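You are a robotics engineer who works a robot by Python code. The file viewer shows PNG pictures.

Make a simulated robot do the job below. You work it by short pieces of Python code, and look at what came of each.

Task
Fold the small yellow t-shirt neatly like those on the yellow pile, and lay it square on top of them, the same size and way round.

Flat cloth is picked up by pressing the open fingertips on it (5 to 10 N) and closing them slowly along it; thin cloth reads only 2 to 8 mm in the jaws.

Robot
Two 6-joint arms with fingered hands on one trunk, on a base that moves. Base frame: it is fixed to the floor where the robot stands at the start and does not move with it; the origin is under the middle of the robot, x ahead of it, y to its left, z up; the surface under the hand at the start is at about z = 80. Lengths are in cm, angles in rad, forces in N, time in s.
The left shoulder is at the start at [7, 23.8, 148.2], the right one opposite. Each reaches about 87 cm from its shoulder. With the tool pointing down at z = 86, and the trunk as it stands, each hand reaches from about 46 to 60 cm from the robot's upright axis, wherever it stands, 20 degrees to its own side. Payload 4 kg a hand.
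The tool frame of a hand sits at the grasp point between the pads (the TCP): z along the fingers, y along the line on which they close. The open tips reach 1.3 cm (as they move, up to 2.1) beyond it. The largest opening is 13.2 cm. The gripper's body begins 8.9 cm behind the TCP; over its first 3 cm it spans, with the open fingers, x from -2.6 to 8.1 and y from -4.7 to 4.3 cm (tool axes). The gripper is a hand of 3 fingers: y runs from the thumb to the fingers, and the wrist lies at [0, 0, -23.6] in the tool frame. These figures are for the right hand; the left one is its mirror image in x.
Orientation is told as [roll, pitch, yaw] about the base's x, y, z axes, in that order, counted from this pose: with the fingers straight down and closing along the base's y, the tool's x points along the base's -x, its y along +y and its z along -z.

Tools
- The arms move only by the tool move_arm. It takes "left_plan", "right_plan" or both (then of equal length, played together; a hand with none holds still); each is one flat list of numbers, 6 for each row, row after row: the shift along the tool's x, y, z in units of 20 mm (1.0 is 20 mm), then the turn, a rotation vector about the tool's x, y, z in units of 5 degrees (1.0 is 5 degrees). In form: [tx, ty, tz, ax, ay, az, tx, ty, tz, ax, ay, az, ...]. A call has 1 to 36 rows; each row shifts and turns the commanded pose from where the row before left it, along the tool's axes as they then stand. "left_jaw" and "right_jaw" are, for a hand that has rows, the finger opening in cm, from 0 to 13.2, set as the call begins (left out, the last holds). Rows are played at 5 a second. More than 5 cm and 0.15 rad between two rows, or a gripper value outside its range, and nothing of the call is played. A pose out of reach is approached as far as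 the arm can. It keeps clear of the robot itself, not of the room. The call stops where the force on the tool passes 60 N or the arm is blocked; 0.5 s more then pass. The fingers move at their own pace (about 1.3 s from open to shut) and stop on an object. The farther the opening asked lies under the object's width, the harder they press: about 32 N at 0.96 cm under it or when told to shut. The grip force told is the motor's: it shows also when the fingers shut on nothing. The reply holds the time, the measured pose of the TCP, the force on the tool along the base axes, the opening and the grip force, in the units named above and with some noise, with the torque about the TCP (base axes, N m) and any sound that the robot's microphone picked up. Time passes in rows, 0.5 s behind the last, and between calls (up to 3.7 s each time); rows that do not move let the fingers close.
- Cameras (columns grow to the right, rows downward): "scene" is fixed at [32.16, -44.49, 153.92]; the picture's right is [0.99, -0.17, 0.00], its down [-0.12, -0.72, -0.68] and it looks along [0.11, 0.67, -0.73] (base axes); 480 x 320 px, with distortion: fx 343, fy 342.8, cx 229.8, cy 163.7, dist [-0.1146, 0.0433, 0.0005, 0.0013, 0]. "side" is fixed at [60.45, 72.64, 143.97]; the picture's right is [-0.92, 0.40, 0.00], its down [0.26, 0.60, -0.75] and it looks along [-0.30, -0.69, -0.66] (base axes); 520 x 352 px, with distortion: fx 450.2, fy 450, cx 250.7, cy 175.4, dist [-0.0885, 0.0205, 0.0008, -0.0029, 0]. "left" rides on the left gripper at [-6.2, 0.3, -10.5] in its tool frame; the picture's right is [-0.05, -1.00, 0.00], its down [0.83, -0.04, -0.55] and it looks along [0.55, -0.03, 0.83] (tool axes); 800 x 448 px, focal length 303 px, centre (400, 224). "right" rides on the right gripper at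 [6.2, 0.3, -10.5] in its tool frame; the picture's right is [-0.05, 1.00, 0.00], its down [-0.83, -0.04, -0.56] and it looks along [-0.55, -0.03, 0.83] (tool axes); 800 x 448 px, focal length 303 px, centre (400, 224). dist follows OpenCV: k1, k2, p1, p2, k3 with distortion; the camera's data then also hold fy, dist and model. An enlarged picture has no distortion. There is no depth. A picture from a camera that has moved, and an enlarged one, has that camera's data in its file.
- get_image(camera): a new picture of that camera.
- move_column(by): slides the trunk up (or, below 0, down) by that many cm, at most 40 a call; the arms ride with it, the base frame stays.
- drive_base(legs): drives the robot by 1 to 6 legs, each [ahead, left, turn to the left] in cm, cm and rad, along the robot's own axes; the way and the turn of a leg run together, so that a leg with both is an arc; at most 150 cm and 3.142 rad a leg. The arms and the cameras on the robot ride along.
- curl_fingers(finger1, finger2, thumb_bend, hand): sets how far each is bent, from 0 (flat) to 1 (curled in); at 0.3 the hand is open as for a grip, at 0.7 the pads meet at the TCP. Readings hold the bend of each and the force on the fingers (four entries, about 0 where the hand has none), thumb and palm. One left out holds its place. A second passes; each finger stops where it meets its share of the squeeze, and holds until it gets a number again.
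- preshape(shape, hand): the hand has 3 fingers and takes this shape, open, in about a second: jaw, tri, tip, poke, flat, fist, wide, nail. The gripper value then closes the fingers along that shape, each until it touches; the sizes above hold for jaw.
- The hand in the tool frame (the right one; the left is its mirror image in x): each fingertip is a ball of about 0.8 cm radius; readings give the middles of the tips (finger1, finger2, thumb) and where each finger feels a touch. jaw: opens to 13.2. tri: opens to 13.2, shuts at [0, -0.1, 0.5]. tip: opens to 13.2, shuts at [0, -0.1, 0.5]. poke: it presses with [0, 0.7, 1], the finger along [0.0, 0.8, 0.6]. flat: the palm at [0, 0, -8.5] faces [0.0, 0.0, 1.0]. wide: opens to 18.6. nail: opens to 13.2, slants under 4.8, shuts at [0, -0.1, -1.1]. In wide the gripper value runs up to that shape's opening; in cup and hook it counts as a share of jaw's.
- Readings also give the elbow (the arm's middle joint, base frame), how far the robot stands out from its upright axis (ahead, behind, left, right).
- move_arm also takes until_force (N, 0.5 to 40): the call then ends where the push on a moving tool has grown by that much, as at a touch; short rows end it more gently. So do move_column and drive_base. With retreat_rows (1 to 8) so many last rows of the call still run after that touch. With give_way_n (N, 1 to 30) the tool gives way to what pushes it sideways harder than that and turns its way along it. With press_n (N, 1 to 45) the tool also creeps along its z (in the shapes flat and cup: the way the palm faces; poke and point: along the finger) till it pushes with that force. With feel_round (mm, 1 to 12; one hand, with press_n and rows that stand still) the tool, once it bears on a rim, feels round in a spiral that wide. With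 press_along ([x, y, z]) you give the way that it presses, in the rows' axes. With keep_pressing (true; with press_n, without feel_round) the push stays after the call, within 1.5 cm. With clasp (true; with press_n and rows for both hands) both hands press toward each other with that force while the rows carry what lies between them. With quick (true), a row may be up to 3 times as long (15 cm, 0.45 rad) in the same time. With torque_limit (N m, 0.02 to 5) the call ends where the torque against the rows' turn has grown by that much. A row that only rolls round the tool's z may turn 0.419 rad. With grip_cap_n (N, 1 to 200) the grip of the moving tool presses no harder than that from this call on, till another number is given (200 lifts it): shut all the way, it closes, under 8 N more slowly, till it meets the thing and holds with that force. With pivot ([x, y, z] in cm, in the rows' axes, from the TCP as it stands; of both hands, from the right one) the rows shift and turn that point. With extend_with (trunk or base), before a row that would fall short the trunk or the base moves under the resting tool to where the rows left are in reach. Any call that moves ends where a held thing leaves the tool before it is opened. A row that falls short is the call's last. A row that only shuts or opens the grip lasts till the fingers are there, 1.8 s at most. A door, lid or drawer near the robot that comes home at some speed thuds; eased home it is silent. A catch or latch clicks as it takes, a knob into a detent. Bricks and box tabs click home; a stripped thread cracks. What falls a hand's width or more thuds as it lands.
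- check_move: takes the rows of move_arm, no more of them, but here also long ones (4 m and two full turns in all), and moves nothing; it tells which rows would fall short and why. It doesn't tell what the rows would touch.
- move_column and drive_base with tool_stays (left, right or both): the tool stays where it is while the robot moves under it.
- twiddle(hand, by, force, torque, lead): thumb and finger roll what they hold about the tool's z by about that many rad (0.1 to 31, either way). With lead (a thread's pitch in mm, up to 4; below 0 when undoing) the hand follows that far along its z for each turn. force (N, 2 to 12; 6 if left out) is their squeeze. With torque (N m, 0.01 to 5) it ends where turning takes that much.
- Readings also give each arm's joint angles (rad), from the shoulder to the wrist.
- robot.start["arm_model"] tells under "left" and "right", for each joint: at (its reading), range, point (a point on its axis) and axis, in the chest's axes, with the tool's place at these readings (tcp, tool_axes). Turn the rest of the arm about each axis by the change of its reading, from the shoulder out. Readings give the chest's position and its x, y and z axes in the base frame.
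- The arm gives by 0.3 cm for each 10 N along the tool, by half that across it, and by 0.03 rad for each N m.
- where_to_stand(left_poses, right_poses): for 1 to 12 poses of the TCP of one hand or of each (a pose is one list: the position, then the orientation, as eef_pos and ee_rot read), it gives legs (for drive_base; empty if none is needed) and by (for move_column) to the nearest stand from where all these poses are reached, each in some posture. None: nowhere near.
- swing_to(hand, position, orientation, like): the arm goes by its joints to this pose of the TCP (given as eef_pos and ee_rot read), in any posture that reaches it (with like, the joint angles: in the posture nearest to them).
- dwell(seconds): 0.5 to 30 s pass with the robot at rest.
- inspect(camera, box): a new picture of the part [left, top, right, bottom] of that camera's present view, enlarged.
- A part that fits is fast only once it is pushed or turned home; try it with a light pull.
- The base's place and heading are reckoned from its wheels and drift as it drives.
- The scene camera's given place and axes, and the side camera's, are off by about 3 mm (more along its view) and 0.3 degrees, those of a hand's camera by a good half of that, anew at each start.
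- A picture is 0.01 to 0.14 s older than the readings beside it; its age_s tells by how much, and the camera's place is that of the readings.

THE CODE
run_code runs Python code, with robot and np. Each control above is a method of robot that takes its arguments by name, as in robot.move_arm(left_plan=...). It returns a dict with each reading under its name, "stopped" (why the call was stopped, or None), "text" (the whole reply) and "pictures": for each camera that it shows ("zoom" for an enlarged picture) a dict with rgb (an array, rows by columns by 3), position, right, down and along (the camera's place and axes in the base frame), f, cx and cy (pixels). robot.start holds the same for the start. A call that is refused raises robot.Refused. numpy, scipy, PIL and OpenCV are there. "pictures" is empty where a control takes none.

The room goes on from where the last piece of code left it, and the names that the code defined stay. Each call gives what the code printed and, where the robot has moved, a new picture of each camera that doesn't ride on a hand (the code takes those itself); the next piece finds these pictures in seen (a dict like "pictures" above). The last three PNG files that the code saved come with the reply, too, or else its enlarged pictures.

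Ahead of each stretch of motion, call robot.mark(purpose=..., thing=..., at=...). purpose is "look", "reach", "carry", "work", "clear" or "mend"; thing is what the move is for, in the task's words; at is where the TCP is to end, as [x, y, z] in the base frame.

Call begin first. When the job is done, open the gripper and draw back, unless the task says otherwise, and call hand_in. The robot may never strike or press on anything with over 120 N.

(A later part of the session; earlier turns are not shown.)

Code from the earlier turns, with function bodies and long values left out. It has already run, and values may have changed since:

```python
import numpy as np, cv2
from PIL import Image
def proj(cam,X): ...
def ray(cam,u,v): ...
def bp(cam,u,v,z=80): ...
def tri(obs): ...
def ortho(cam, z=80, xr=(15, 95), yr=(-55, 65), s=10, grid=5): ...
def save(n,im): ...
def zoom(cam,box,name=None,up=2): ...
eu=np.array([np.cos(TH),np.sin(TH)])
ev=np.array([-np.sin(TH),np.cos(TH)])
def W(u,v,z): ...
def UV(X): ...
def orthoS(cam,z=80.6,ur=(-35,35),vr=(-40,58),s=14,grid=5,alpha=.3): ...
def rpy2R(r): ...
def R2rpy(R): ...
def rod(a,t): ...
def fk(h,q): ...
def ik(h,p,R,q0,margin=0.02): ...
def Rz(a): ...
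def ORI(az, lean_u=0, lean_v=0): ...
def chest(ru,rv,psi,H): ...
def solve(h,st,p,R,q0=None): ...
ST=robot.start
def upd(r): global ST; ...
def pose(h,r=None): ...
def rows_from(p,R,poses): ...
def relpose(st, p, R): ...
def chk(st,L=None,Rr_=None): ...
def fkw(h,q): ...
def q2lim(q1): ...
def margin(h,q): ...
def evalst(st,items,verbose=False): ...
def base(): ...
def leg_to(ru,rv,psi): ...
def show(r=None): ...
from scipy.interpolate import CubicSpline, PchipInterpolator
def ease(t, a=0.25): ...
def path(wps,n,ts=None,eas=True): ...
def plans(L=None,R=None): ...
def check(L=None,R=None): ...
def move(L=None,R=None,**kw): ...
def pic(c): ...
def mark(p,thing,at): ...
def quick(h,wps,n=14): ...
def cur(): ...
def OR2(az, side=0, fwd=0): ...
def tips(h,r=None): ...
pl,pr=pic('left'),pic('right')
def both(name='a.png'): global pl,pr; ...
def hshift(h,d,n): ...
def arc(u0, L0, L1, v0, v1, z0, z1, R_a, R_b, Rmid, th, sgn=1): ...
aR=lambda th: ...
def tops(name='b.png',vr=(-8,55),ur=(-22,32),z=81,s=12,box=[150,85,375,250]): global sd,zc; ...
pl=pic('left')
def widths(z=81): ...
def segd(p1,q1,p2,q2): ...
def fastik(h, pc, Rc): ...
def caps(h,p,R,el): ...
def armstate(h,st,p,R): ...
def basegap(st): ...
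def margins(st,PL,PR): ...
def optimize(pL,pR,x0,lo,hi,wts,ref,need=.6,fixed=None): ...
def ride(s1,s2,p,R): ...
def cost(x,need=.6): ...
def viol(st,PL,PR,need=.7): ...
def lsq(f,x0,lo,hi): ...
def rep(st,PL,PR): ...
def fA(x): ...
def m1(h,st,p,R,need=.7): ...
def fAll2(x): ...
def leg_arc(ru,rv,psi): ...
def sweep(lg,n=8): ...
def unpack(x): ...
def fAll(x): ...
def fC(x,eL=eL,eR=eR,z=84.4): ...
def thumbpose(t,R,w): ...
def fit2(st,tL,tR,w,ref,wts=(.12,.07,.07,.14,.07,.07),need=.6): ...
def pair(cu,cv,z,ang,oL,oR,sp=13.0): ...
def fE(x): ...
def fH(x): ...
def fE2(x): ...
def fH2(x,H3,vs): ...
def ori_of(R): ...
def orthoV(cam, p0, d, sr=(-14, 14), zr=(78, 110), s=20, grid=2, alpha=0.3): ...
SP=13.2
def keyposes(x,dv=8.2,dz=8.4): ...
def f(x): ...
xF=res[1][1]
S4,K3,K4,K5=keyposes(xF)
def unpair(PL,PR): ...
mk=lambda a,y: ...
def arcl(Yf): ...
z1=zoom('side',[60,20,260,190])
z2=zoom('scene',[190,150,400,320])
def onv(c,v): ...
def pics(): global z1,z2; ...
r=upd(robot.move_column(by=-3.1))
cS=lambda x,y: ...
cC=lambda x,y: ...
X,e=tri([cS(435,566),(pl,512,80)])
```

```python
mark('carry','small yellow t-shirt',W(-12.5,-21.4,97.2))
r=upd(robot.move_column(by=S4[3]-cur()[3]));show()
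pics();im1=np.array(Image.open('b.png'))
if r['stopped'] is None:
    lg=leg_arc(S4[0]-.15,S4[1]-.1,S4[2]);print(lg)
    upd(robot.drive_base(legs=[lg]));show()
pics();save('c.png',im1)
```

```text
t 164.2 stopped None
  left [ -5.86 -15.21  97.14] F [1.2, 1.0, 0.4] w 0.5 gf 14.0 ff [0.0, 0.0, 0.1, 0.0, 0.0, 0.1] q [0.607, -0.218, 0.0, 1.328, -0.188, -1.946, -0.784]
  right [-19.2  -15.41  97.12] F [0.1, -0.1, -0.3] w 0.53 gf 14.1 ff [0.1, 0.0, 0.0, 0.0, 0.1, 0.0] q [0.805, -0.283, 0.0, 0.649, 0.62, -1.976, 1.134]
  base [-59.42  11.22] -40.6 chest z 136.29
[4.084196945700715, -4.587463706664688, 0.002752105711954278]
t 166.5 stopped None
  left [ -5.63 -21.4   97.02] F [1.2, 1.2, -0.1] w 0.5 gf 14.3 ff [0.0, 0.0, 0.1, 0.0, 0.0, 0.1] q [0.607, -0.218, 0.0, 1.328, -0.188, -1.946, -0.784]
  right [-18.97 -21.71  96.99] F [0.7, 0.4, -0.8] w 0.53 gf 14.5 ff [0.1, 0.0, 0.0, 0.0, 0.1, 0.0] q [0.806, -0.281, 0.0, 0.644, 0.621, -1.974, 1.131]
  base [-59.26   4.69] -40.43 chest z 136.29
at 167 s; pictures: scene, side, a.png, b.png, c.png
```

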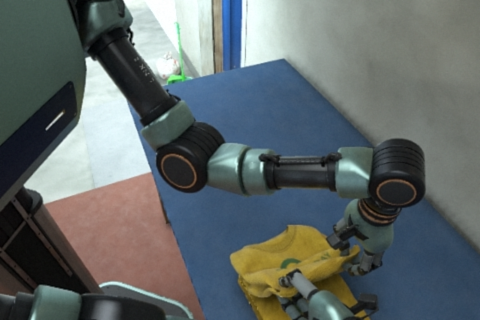

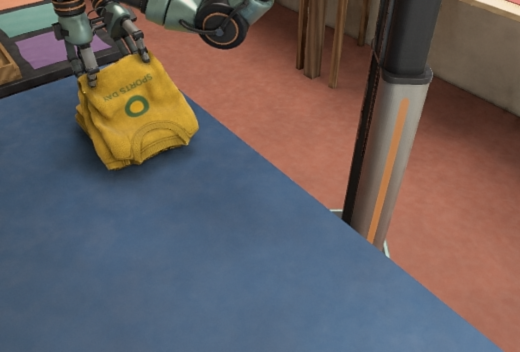

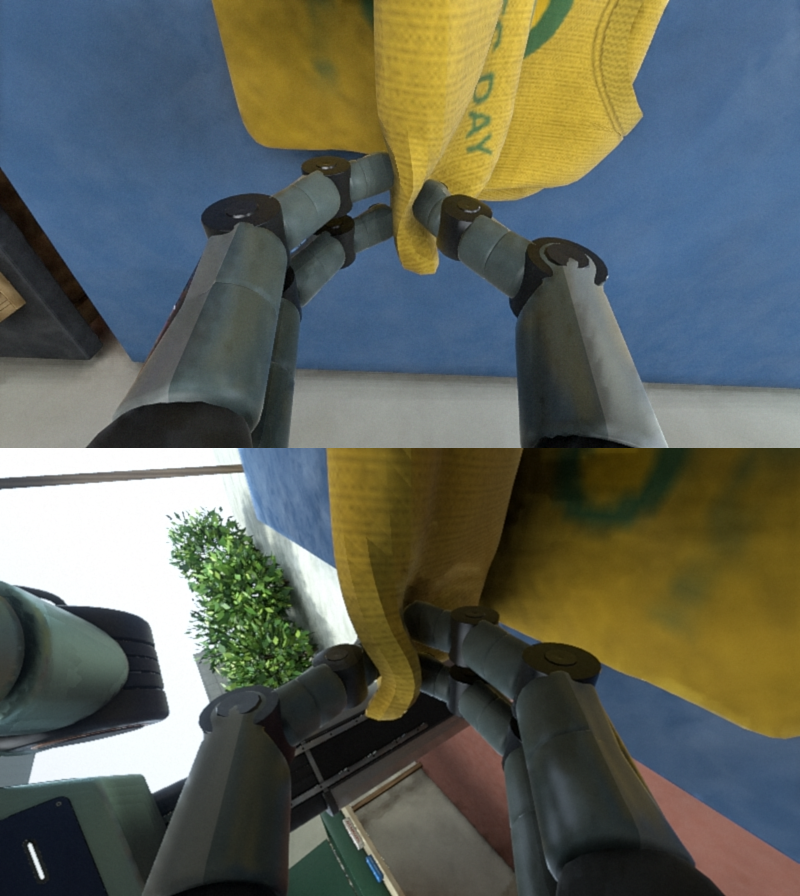

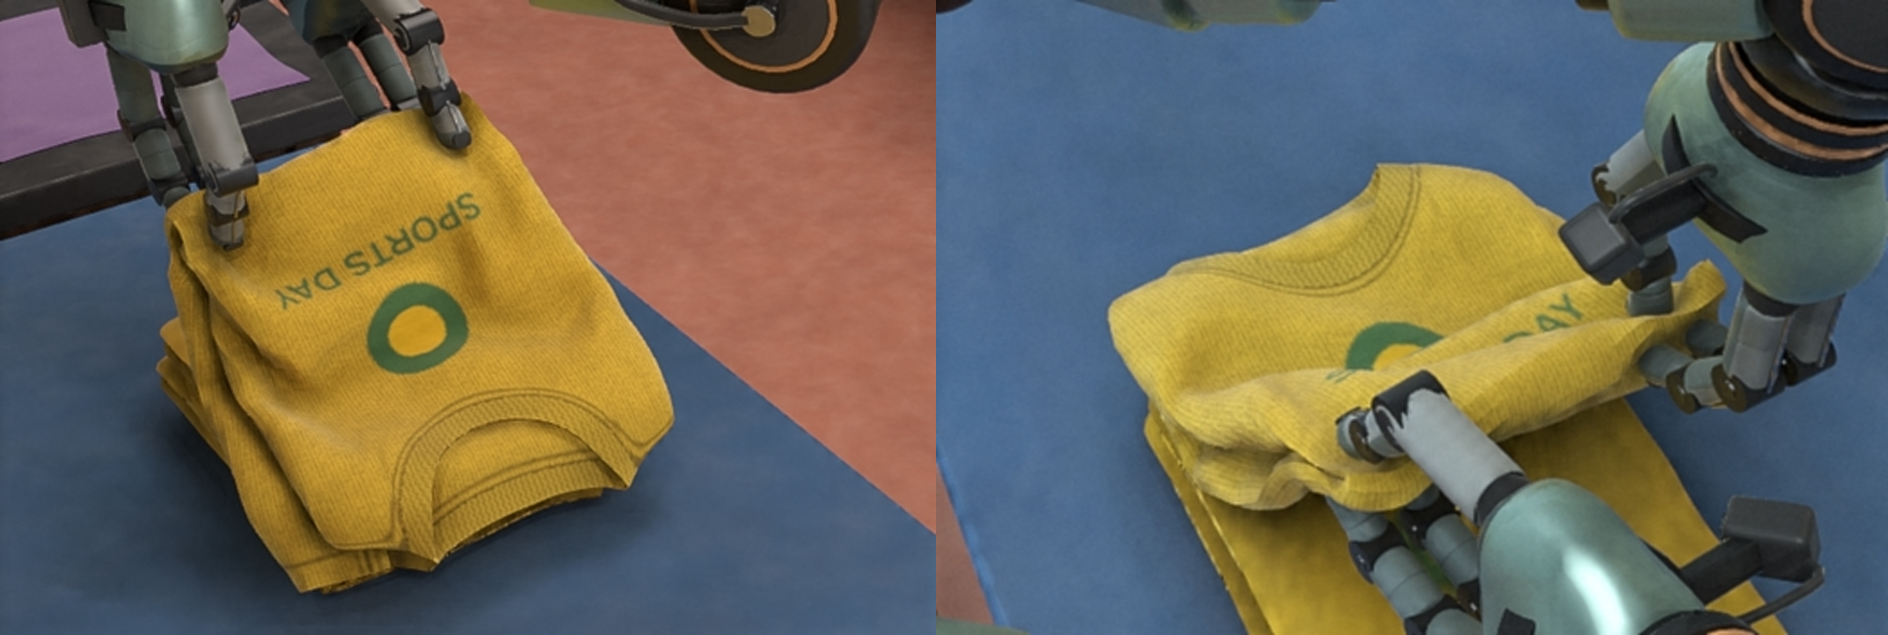

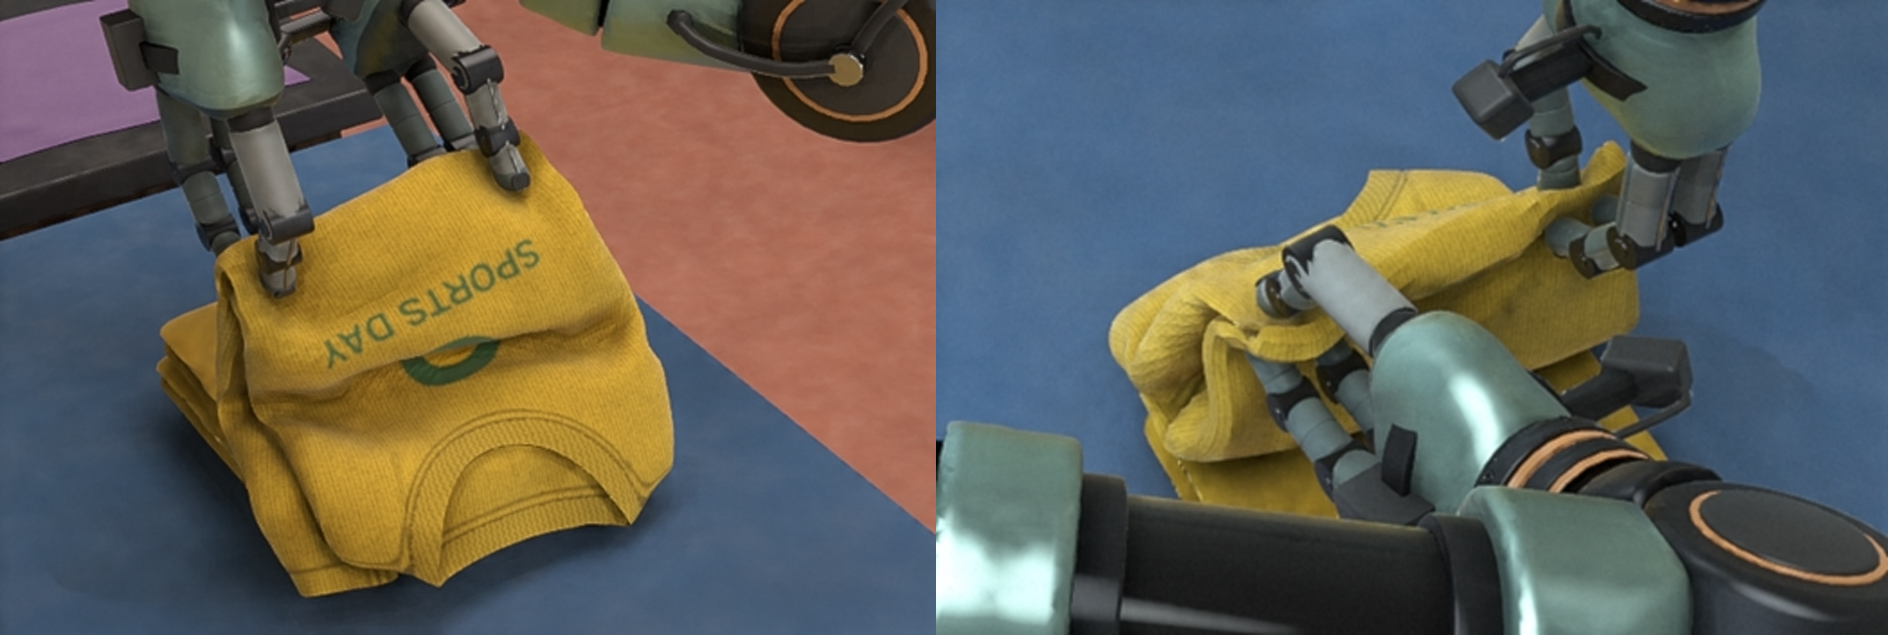

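```python
save('c.png',np.hstack([orthoS(pl,z=86,ur=(-28,2),vr=(-38,-2),s=20,grid=2),orthoS(pr,z=86,ur=(-28,2),vr=(-38,-2),s=20,grid=2)]))
s0=cur();a0,y0=unpair(pose('left'),pose('right'));a0%=360;print(s0,a0,np.round(y0,1))
def solve(c,ang,ref,need=.6):
    def g(o): return viol(s0,*pair(*c,ang,o[:3],o[3:],SP),need=need)+list(np.array([.15,.15,.06,.15,.15,.06])*(o-ref))
    o,cst=lsq(g,ref,[50,-40,-65,50,-40,-65],[130,40,65,130,40,65]);return o
o4=xF[10:16];c4=np.array([-12.8,-28.8,89.0])
KF=[np.r_[a0,y0]]
for t in (.25,.5,.75,1):
    c=y0[:3]+(c4-y0[:3])*t;ref=y0[3:]+(o4-y0[3:])*t
    o=solve(c,181.3,ref);KF.append(np.r_[181.3,c,o]);print(np.round(KF[-1],1),{k:round(float(v),1) for k,v in margins(s0,*mk(181.3,KF[-1][1:])).items() if v<.7})
fK=PchipInterpolator(np.linspace(0,1,5),np.array(KF));n=14
ps=[mk(fK(t)[0],fK(t)[1:]) for t in ease(np.linspace(0,1,n+1)[1:])]
L=[p[0] for p in ps];R=[p[1] for p in ps]
t=check(L,R)
```

```text
(np.float64(-59.261600248695814), np.float64(4.694042603532303), np.float64(-40.42901637114869), 136.29) 181.3484520181779 [-12.3 -21.6  97.   90.4  -0.5  -0.4  93.4  -1.7 -54.1]
[181.3 -12.4 -23.4  95.   90.1  -0.5  -0.1  92.1  -0.8 -49.3] {}
[181.3 -12.6 -25.2  93.   89.9  -0.5   0.3  90.9   0.  -44.6] {'lq2': 0.7}
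[181.3 -12.7 -27.   91.   89.6  -0.4   0.6  89.7   0.9 -39.8] {}
[181.3 -12.8 -28.8  89.   89.4  -0.4   1.   88.5   1.7 -35. ] {}
left_plan 14 max step 0.98 0.003
right_plan 14 max step 0.98 0.033
every row is in reach
at 167 s; pictures: scene, side, c.png
```

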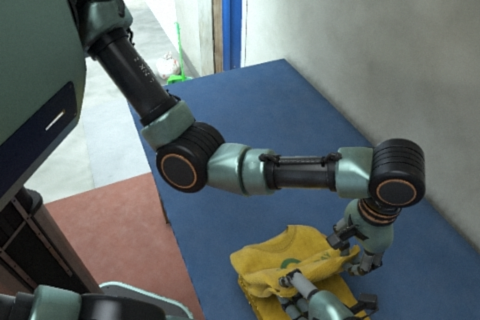

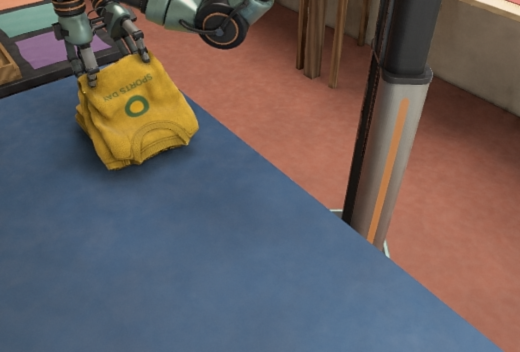

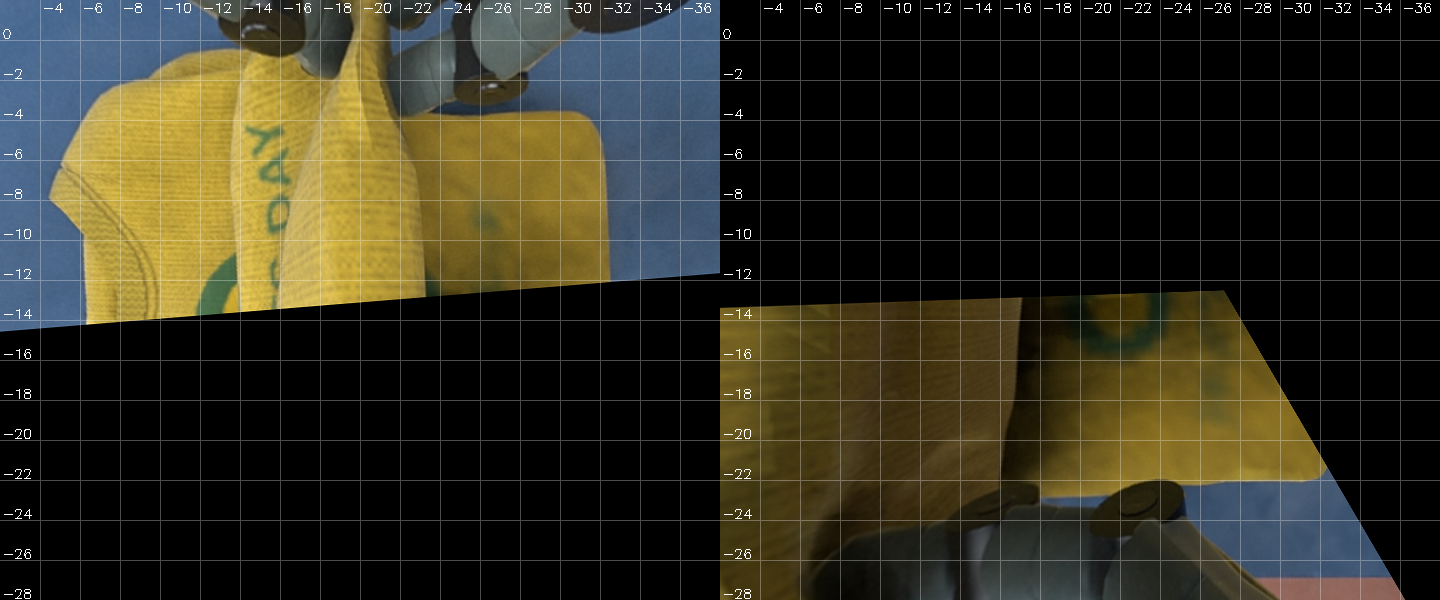

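```python
mark('carry','small yellow t-shirt',W(*c4))
r=move(L,R)
pics()
save('c.png',np.hstack([orthoS(z1,z=88,ur=(-28,2),vr=(-38,-2),s=20,grid=2),orthoS(z2,z=88,ur=(-28,2),vr=(-38,-2),s=20,grid=2)]))
```

```text
t 170.8 stopped None
  left [ -6.19 -28.52  89.08] F [1.4, 1.6, 1.0] w 0.5 gf 13.7 ff [0.1, 0.0, 0.0, 0.0, 0.0, 0.0] q [0.782, -0.26, 0.0, 0.752, -0.166, -1.541, -0.667]
  right [-19.41 -28.75  89.06] F [0.0, 0.1, 0.0] w 0.53 gf 13.9 ff [0.1, 0.0, 0.0, 0.0, 0.1, 0.0] q [0.695, -0.229, 0.0, 0.778, 0.37, -1.761, 1.075]
  base [-59.26   4.73] -40.43 chest z 136.29
at 171 s; pictures: scene, side, a.png, b.png, c.png
```

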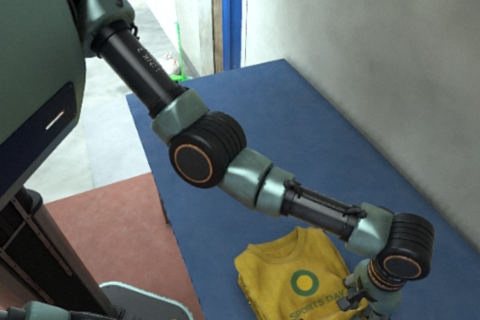

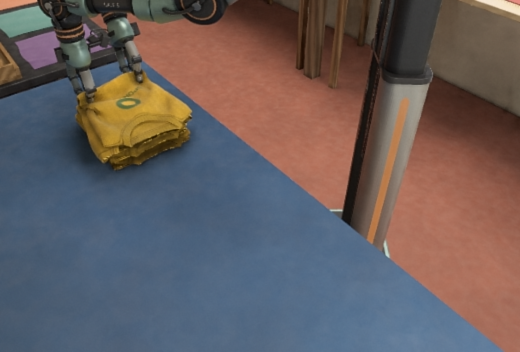

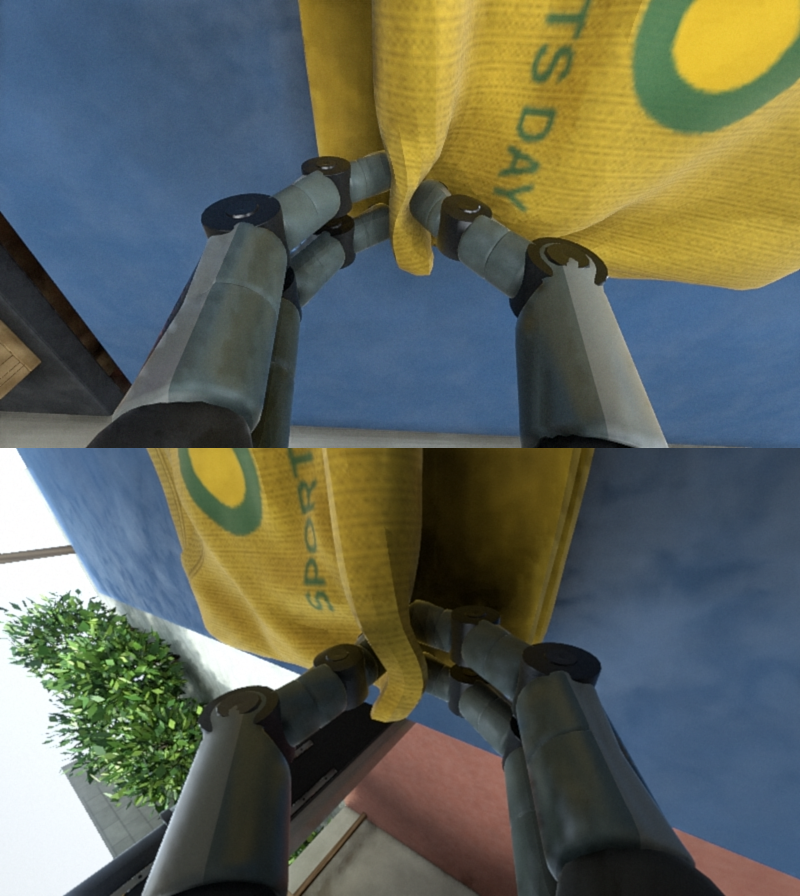

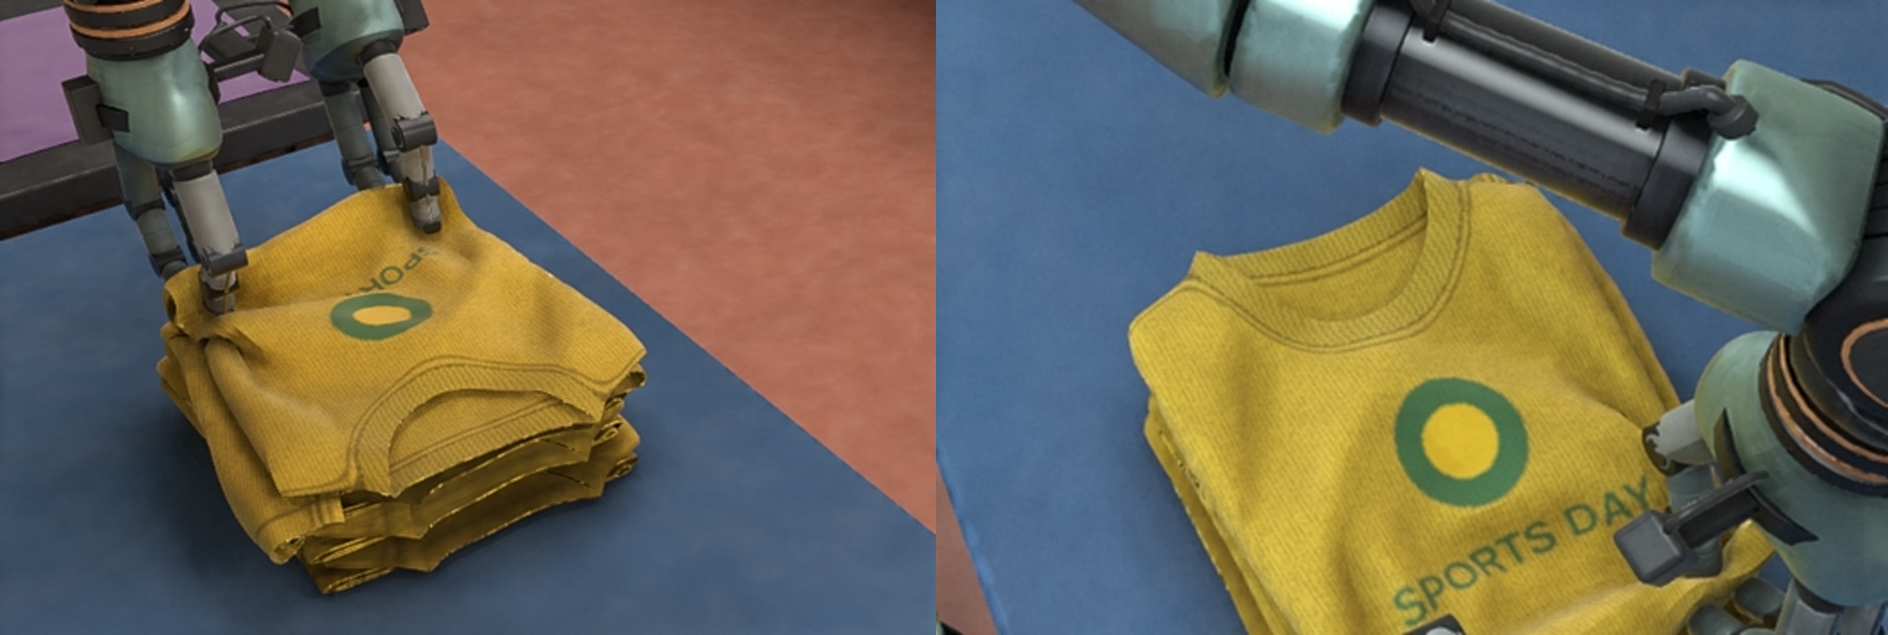

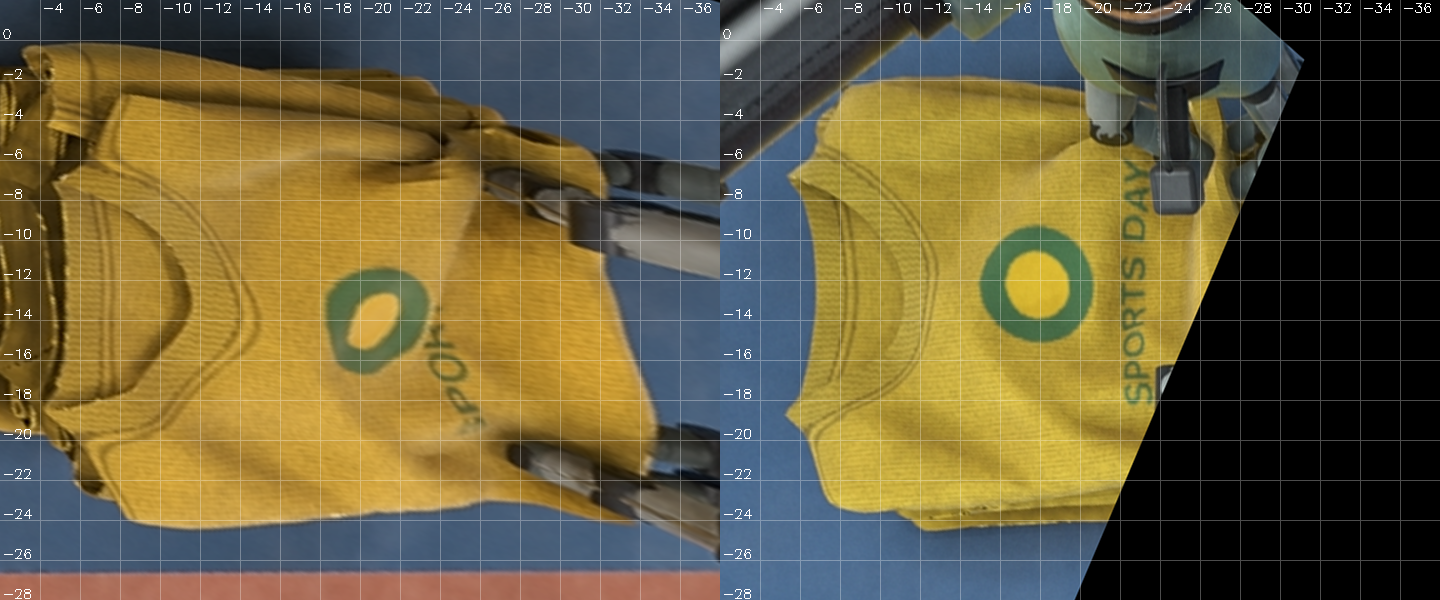

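```python
for nm,a,b in (('near shoulder',(645,350),(1130,325)),('near collar',(601,420),(1198,252)),('far collar',(392,497),(1421,168)),('far shoulder',(282,495),(1528,184)),('ring',(381,315),(1461,441))):
    X,e=tri([cS(*a),cC(*b)]);print(nm,np.round(UV(X),2),np.round(e,2))
print('far hem',[onv(cS(277,558),v).tolist() for v in (-5,-6,-7,-8,-9)])
print('hem edge mid',[onv(cS(342,520),v).tolist() for v in (-5,-6,-7,-8,-9)])
zz=zoom('side',[85,115,175,176]);save('a.png',cv2.resize(zz['rgb'],None,fx=2.2,fy=2.2,interpolation=cv2.INTER_CUBIC))
save('c.png',np.hstack([orthoS(pl,z=88,ur=(-16,6),vr=(-38,-2),s=20,grid=2),orthoS(pr,z=88,ur=(-30,-8),vr=(-38,-2),s=20,grid=2)]))
print(tips('left'),tips('right'))
```

```text
near shoulder [-23.38  -7.74  88.65] [0.18 0.18]
near collar [-18.78  -5.    87.49] [0.27 0.27]
far collar [-6.93 -5.24 87.73] [0.28 0.28]
far shoulder [-2.65 -8.23 88.01] [0.13 0.13]
ring [-13.   -18.36  89.52] [0.2 0.2]
far hem [[-0.9, -5.0, 86.9], [-1.1, -6.0, 86.1], [-1.4, -7.0, 85.4], [-1.6, -8.0, 84.6], [-1.9, -9.0, 83.8]]
hem edge mid [[-4.4, -5.0, 87.6], [-4.7, -6.0, 86.8], [-5.0, -7.0, 86.1], [-5.3, -8.0, 85.3], [-5.6, -9.0, 84.5]]
[[ -7.43 -29.45  88.53]
 [ -4.98 -29.37  88.5 ]
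 [ -6.22 -27.41  88.61]] [[-18.17 -29.16  88.26]
 [-20.61 -29.09  88.22]
 [-19.4  -27.62  89.5 ]]
at 171 s; pictures: a.png, c.png
```

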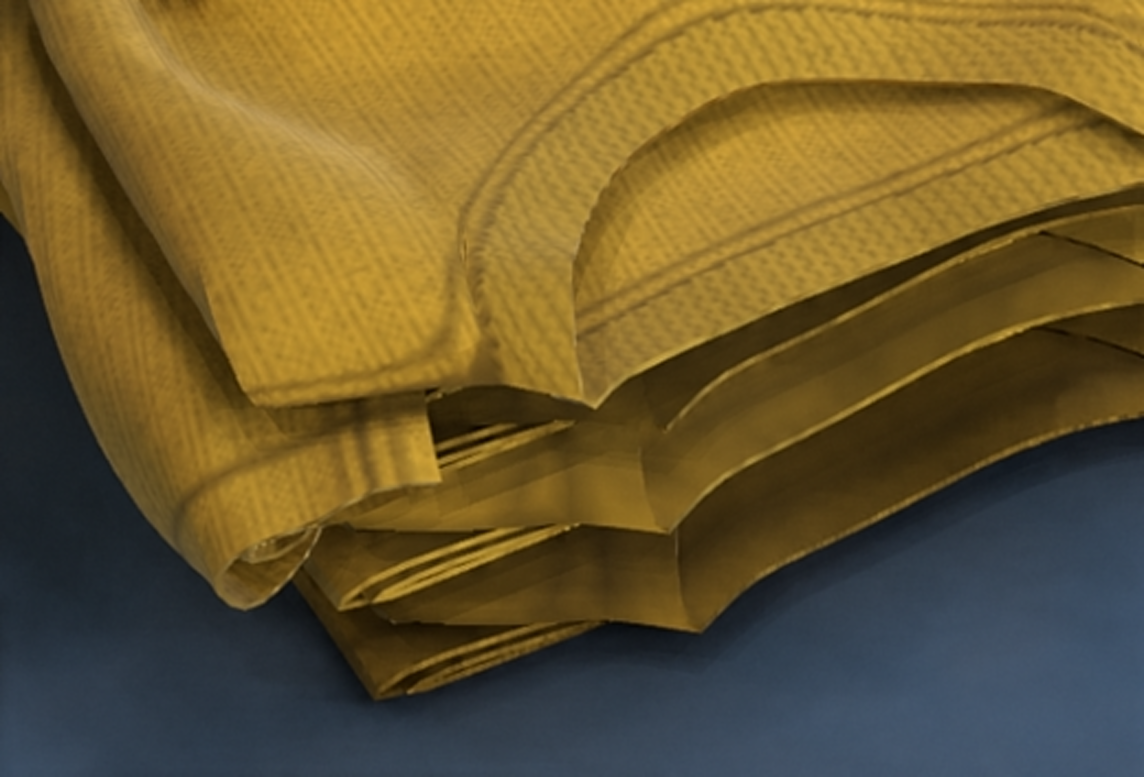

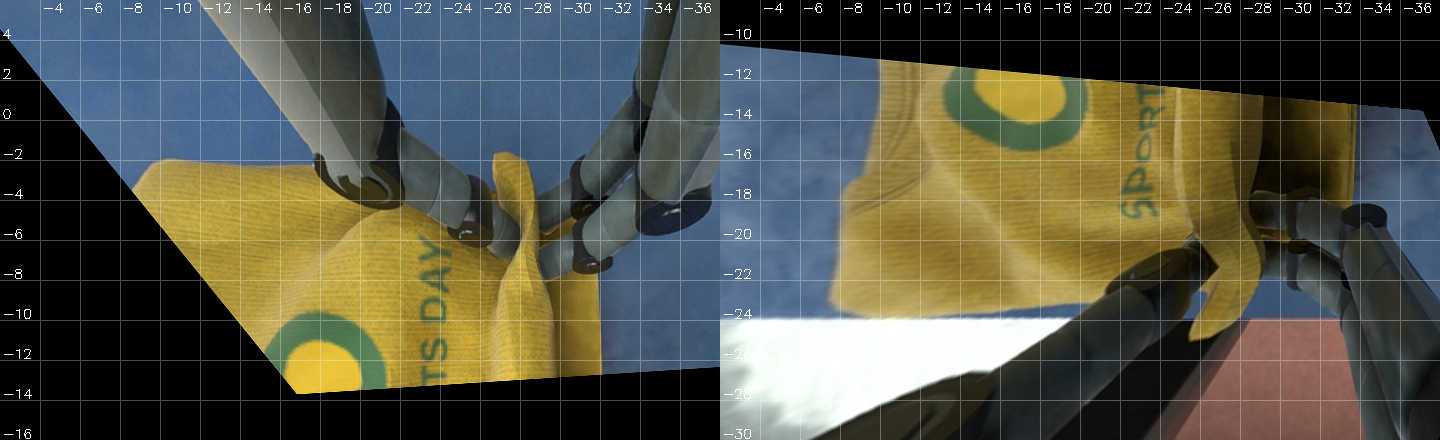

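```python
s0=cur();a0,y0=unpair(pose('left'),pose('right'));a0%=360;print(np.round(y0,1))
c5=np.array([-13.0,-30.25,88.4])
o5=solve(c5,181.3,y0[3:]);print(np.round(o5,1));P5=pair(*c5,181.3,o5[:3],o5[3:],SP);rep(s0,*P5)
cm=(y0[:3]+c5)/2+[0,-.1,.2];Pm=pair(*cm,181.3,(o5[:3]+y0[3:6])/2,(o5[3:]+y0[6:])/2,SP)
L=path([pose('left'),Pm[0],P5[0]],5);R=path([pose('right'),Pm[1],P5[1]],5)
t=check(L,R)
if 'short' not in t:
    mark('carry','small yellow t-shirt',W(*c5))
    r=move(L,R)
    pics()
    save('c.png',np.hstack([orthoS(z1,z=88,ur=(-28,2),vr=(-38,-2),s=20,grid=2),orthoS(z2,z=88,ur=(-28,2),vr=(-38,-2),s=20,grid=2)]))
    print(tips('left'),tips('right'))
```

```text
[-12.8 -28.6  89.1  89.8  -0.5   1.   88.9   2.1 -34.9]
[ 89.8  -0.5   1.   88.9   2.1 -34.9]
    [-59.3   4.7 -40.4 136.3] {'lq4': 1.2, 'gap': 1.0} [(array([ 0.89, -0.26,  0.54, -0.15, -1.43, -0.62]), array([-24.,  -5., 119.])), (array([ 0.78, -0.2 ,  0.6 ,  0.39, -1.69,  1.02]), array([-47., -29., 116.]))]
left_plan 5 max step 0.46 0.003
right_plan 5 max step 0.47 0.003
every row is in reach
t 172.1 stopped None
  left [ -6.37 -30.    88.44] F [1.6, 2.8, 3.2] w 0.5 gf 14.2 ff [0.0, 0.1, 0.0, 0.0, 0.0, 0.0] q [0.867, -0.269, 0.0, 0.574, -0.159, -1.452, -0.63]
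  right [-19.54 -30.44  88.43] F [-0.1, 0.5, 0.3] w 0.53 gf 13.9 ff [0.0, 0.0, 0.0, 0.1, 0.0, 0.1] q [0.757, -0.195, 0.0, 0.654, 0.393, -1.716, 1.03]
  base [-59.26   4.73] -40.43 chest z 136.3
[[ -7.61 -30.93  87.89]
 [ -5.18 -30.92  87.93]
 [ -6.37 -28.89  88.07]] [[-18.3  -30.84  87.63]
 [-20.72 -30.9   87.5 ]
 [-19.53 -29.31  88.87]]
at 172 s; pictures: scene, side, a.png, b.png, c.png
```

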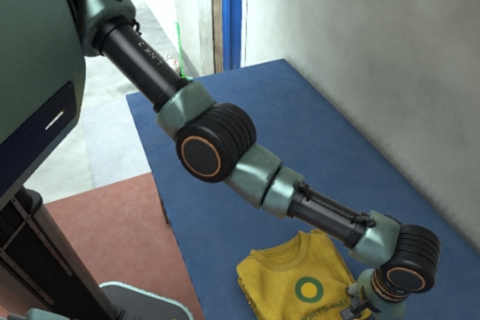

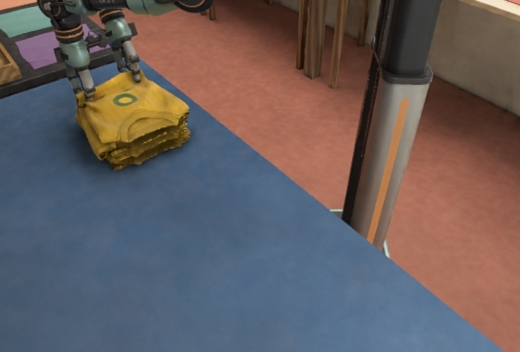

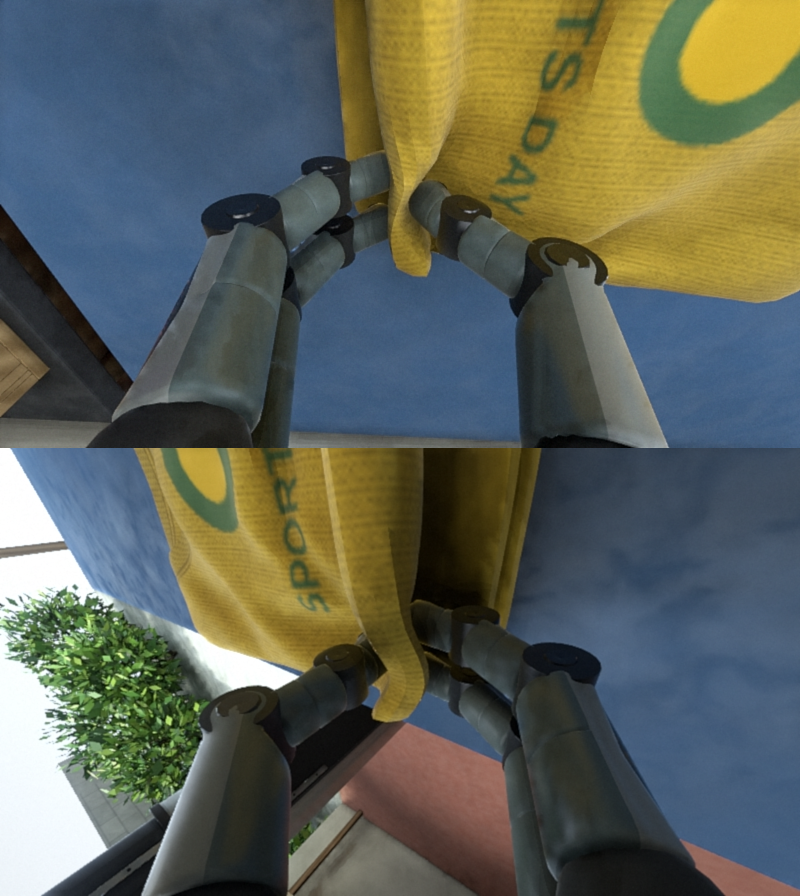

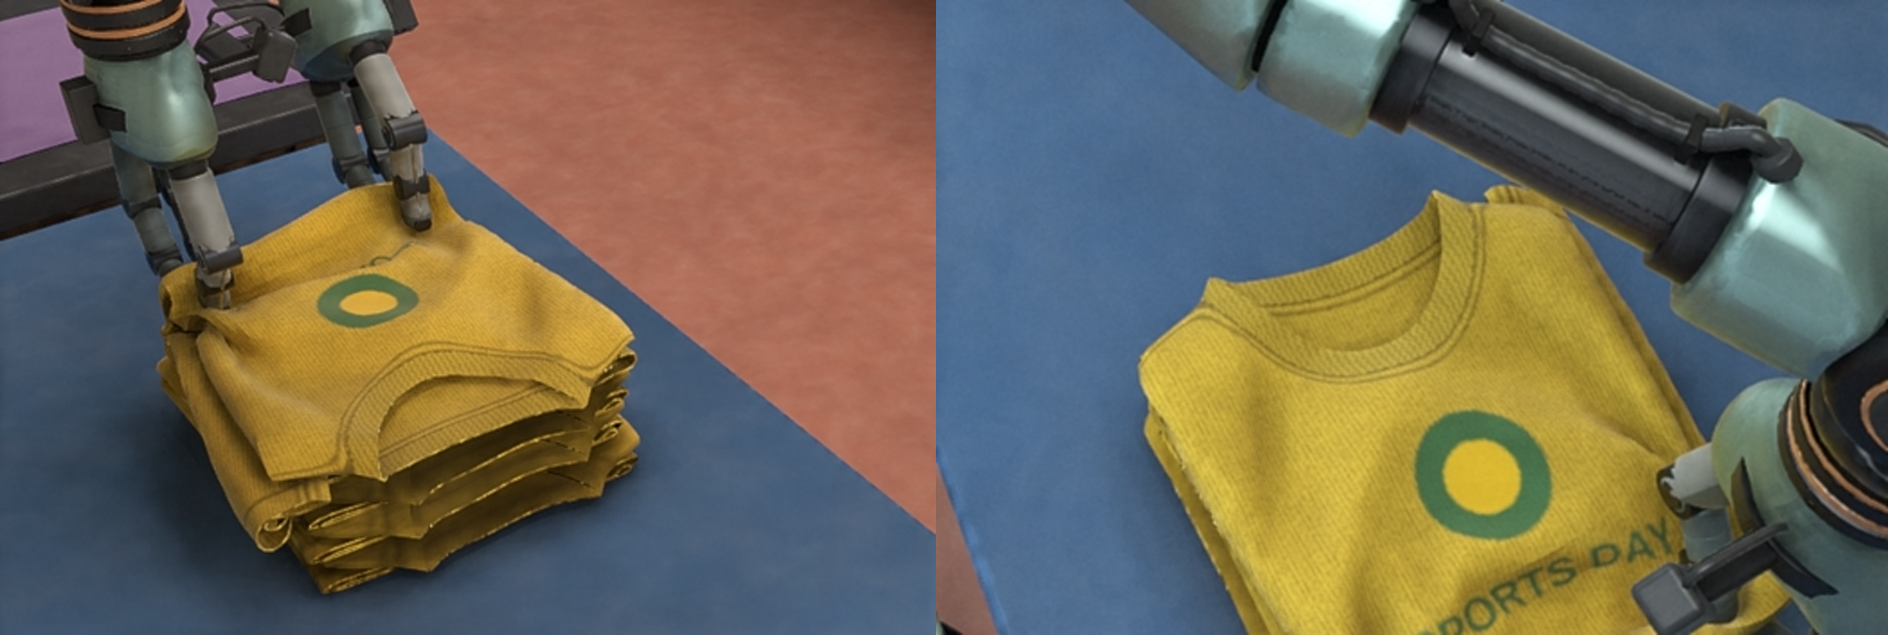

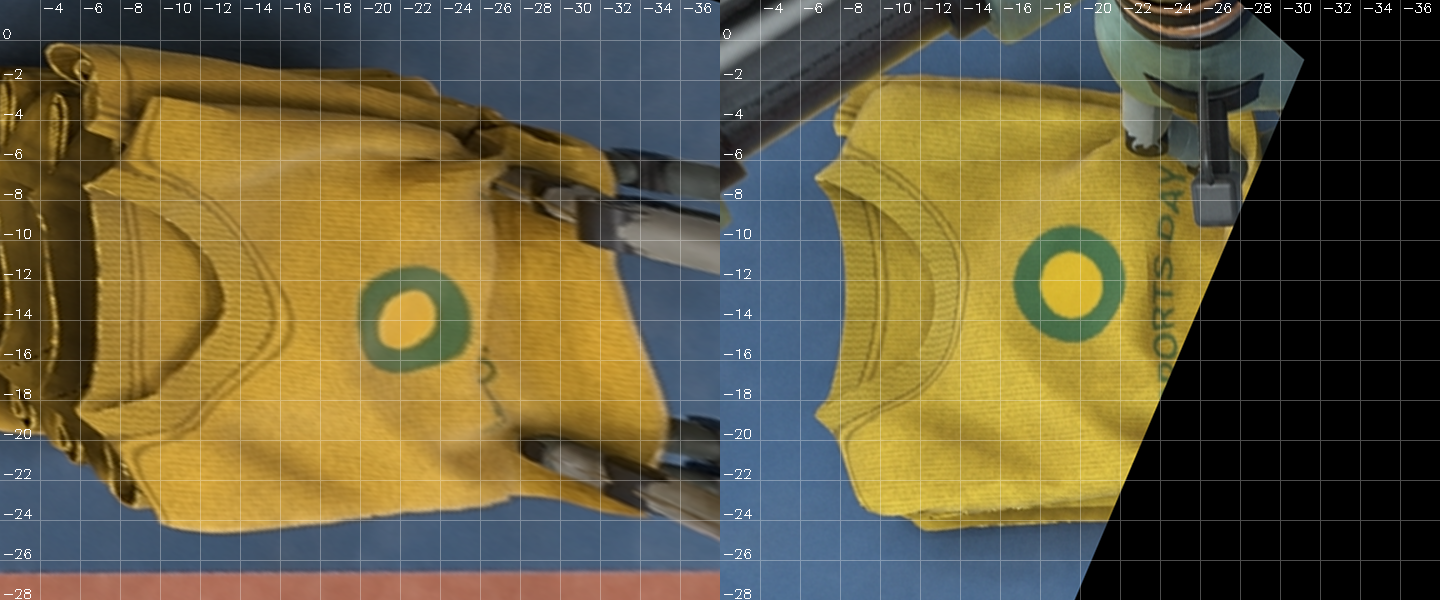

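```python
s0=cur()
def solve2(pL_,pR_,refL,refR,need=.5,w=(.15,.15,.06)):
    def g(o): return viol(s0,(W(*pL_),OR2(*o[:3])),(W(*pR_),OR2(*o[3:])),need=need)+list(np.r_[w,w]*(o-np.r_[refL,refR]))
    o,cst=lsq(g,np.r_[refL,refR],[-150,-40,-65]*2,[-30,40,65]*2);return o
oL,oR=ori_of(pose('left')[1]),ori_of(pose('right')[1]);print(oL,oR)
a,b=(-6.4,-31.7,89.2),(-19.55,-32.0,89.5)
o=solve2(a,b,oL,oR+[0,0,2]);print(np.round(o,1))
TL,TR=(W(*a),OR2(*o[:3])),(W(*b),OR2(*o[3:]));rep(s0,TL,TR)
L=path([pose('left'),TL],2,eas=False);R=path([pose('right'),TR],2,eas=False);L+=[TL];R+=[TR]
t=check(L,R)
if 'short' not in t:
    mark('clear','small yellow t-shirt',W(-13,-31.8,89.3))
    r=move(L,R,left_jaw=3.8,right_jaw=3.8)
    pics()
    save('c.png',np.hstack([orthoS(z1,z=88,ur=(-28,2),vr=(-38,-2),s=20,grid=2),orthoS(z2,z=88,ur=(-28,2),vr=(-38,-2),s=20,grid=2)]))
    print(tips('left'),tips('right'))
```

```text
[-89.2  -0.5   0.9] [-89.7   2.  -35. ]
[-89.2  -0.3   2.8 -89.7   2.  -33. ]
    [-59.3   4.7 -40.4 136.3] {'lq4': 0.5, 'gap': 0.8} [(array([ 0.93, -0.27,  0.47, -0.13, -1.39, -0.62]), array([-24.,  -5., 120.])), (array([ 0.8 , -0.19,  0.63,  0.37, -1.71,  1.03]), array([-47., -29., 116.]))]
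left_plan 3 max step 0.93 0.016
right_plan 3 max step 0.95 0.017
every row is in reach
t 173.7 stopped None
  left [ -6.38 -31.8   89.14] F [1.8, 1.0, 0.4] w 3.91 gf 0.1 ff [0.1, 0.1, 0.0, 0.0, 0.1, 0.0] q [0.908, -0.279, 0.0, 0.52, -0.141, -1.405, -0.614]
  right [-19.53 -32.06  89.48] F [-0.4, -0.4, 0.0] w 3.97 gf 0.0 ff [0.0, 0.1, 0.1, 0.0, 0.0, 0.0] q [0.764, -0.187, 0.0, 0.695, 0.37, -1.745, 1.037]
  base [-59.26   4.73] -40.43 chest z 136.29
[[ -7.55 -34.52  88.81]
 [ -5.16 -34.47  88.81]
 [ -6.44 -29.03  88.55]] [[-18.27 -34.02  87.61]
 [-20.62 -34.01  87.48]
 [-19.56 -29.42  90.75]]
at 174 s; pictures: scene, side, a.png, b.png, c.png
```

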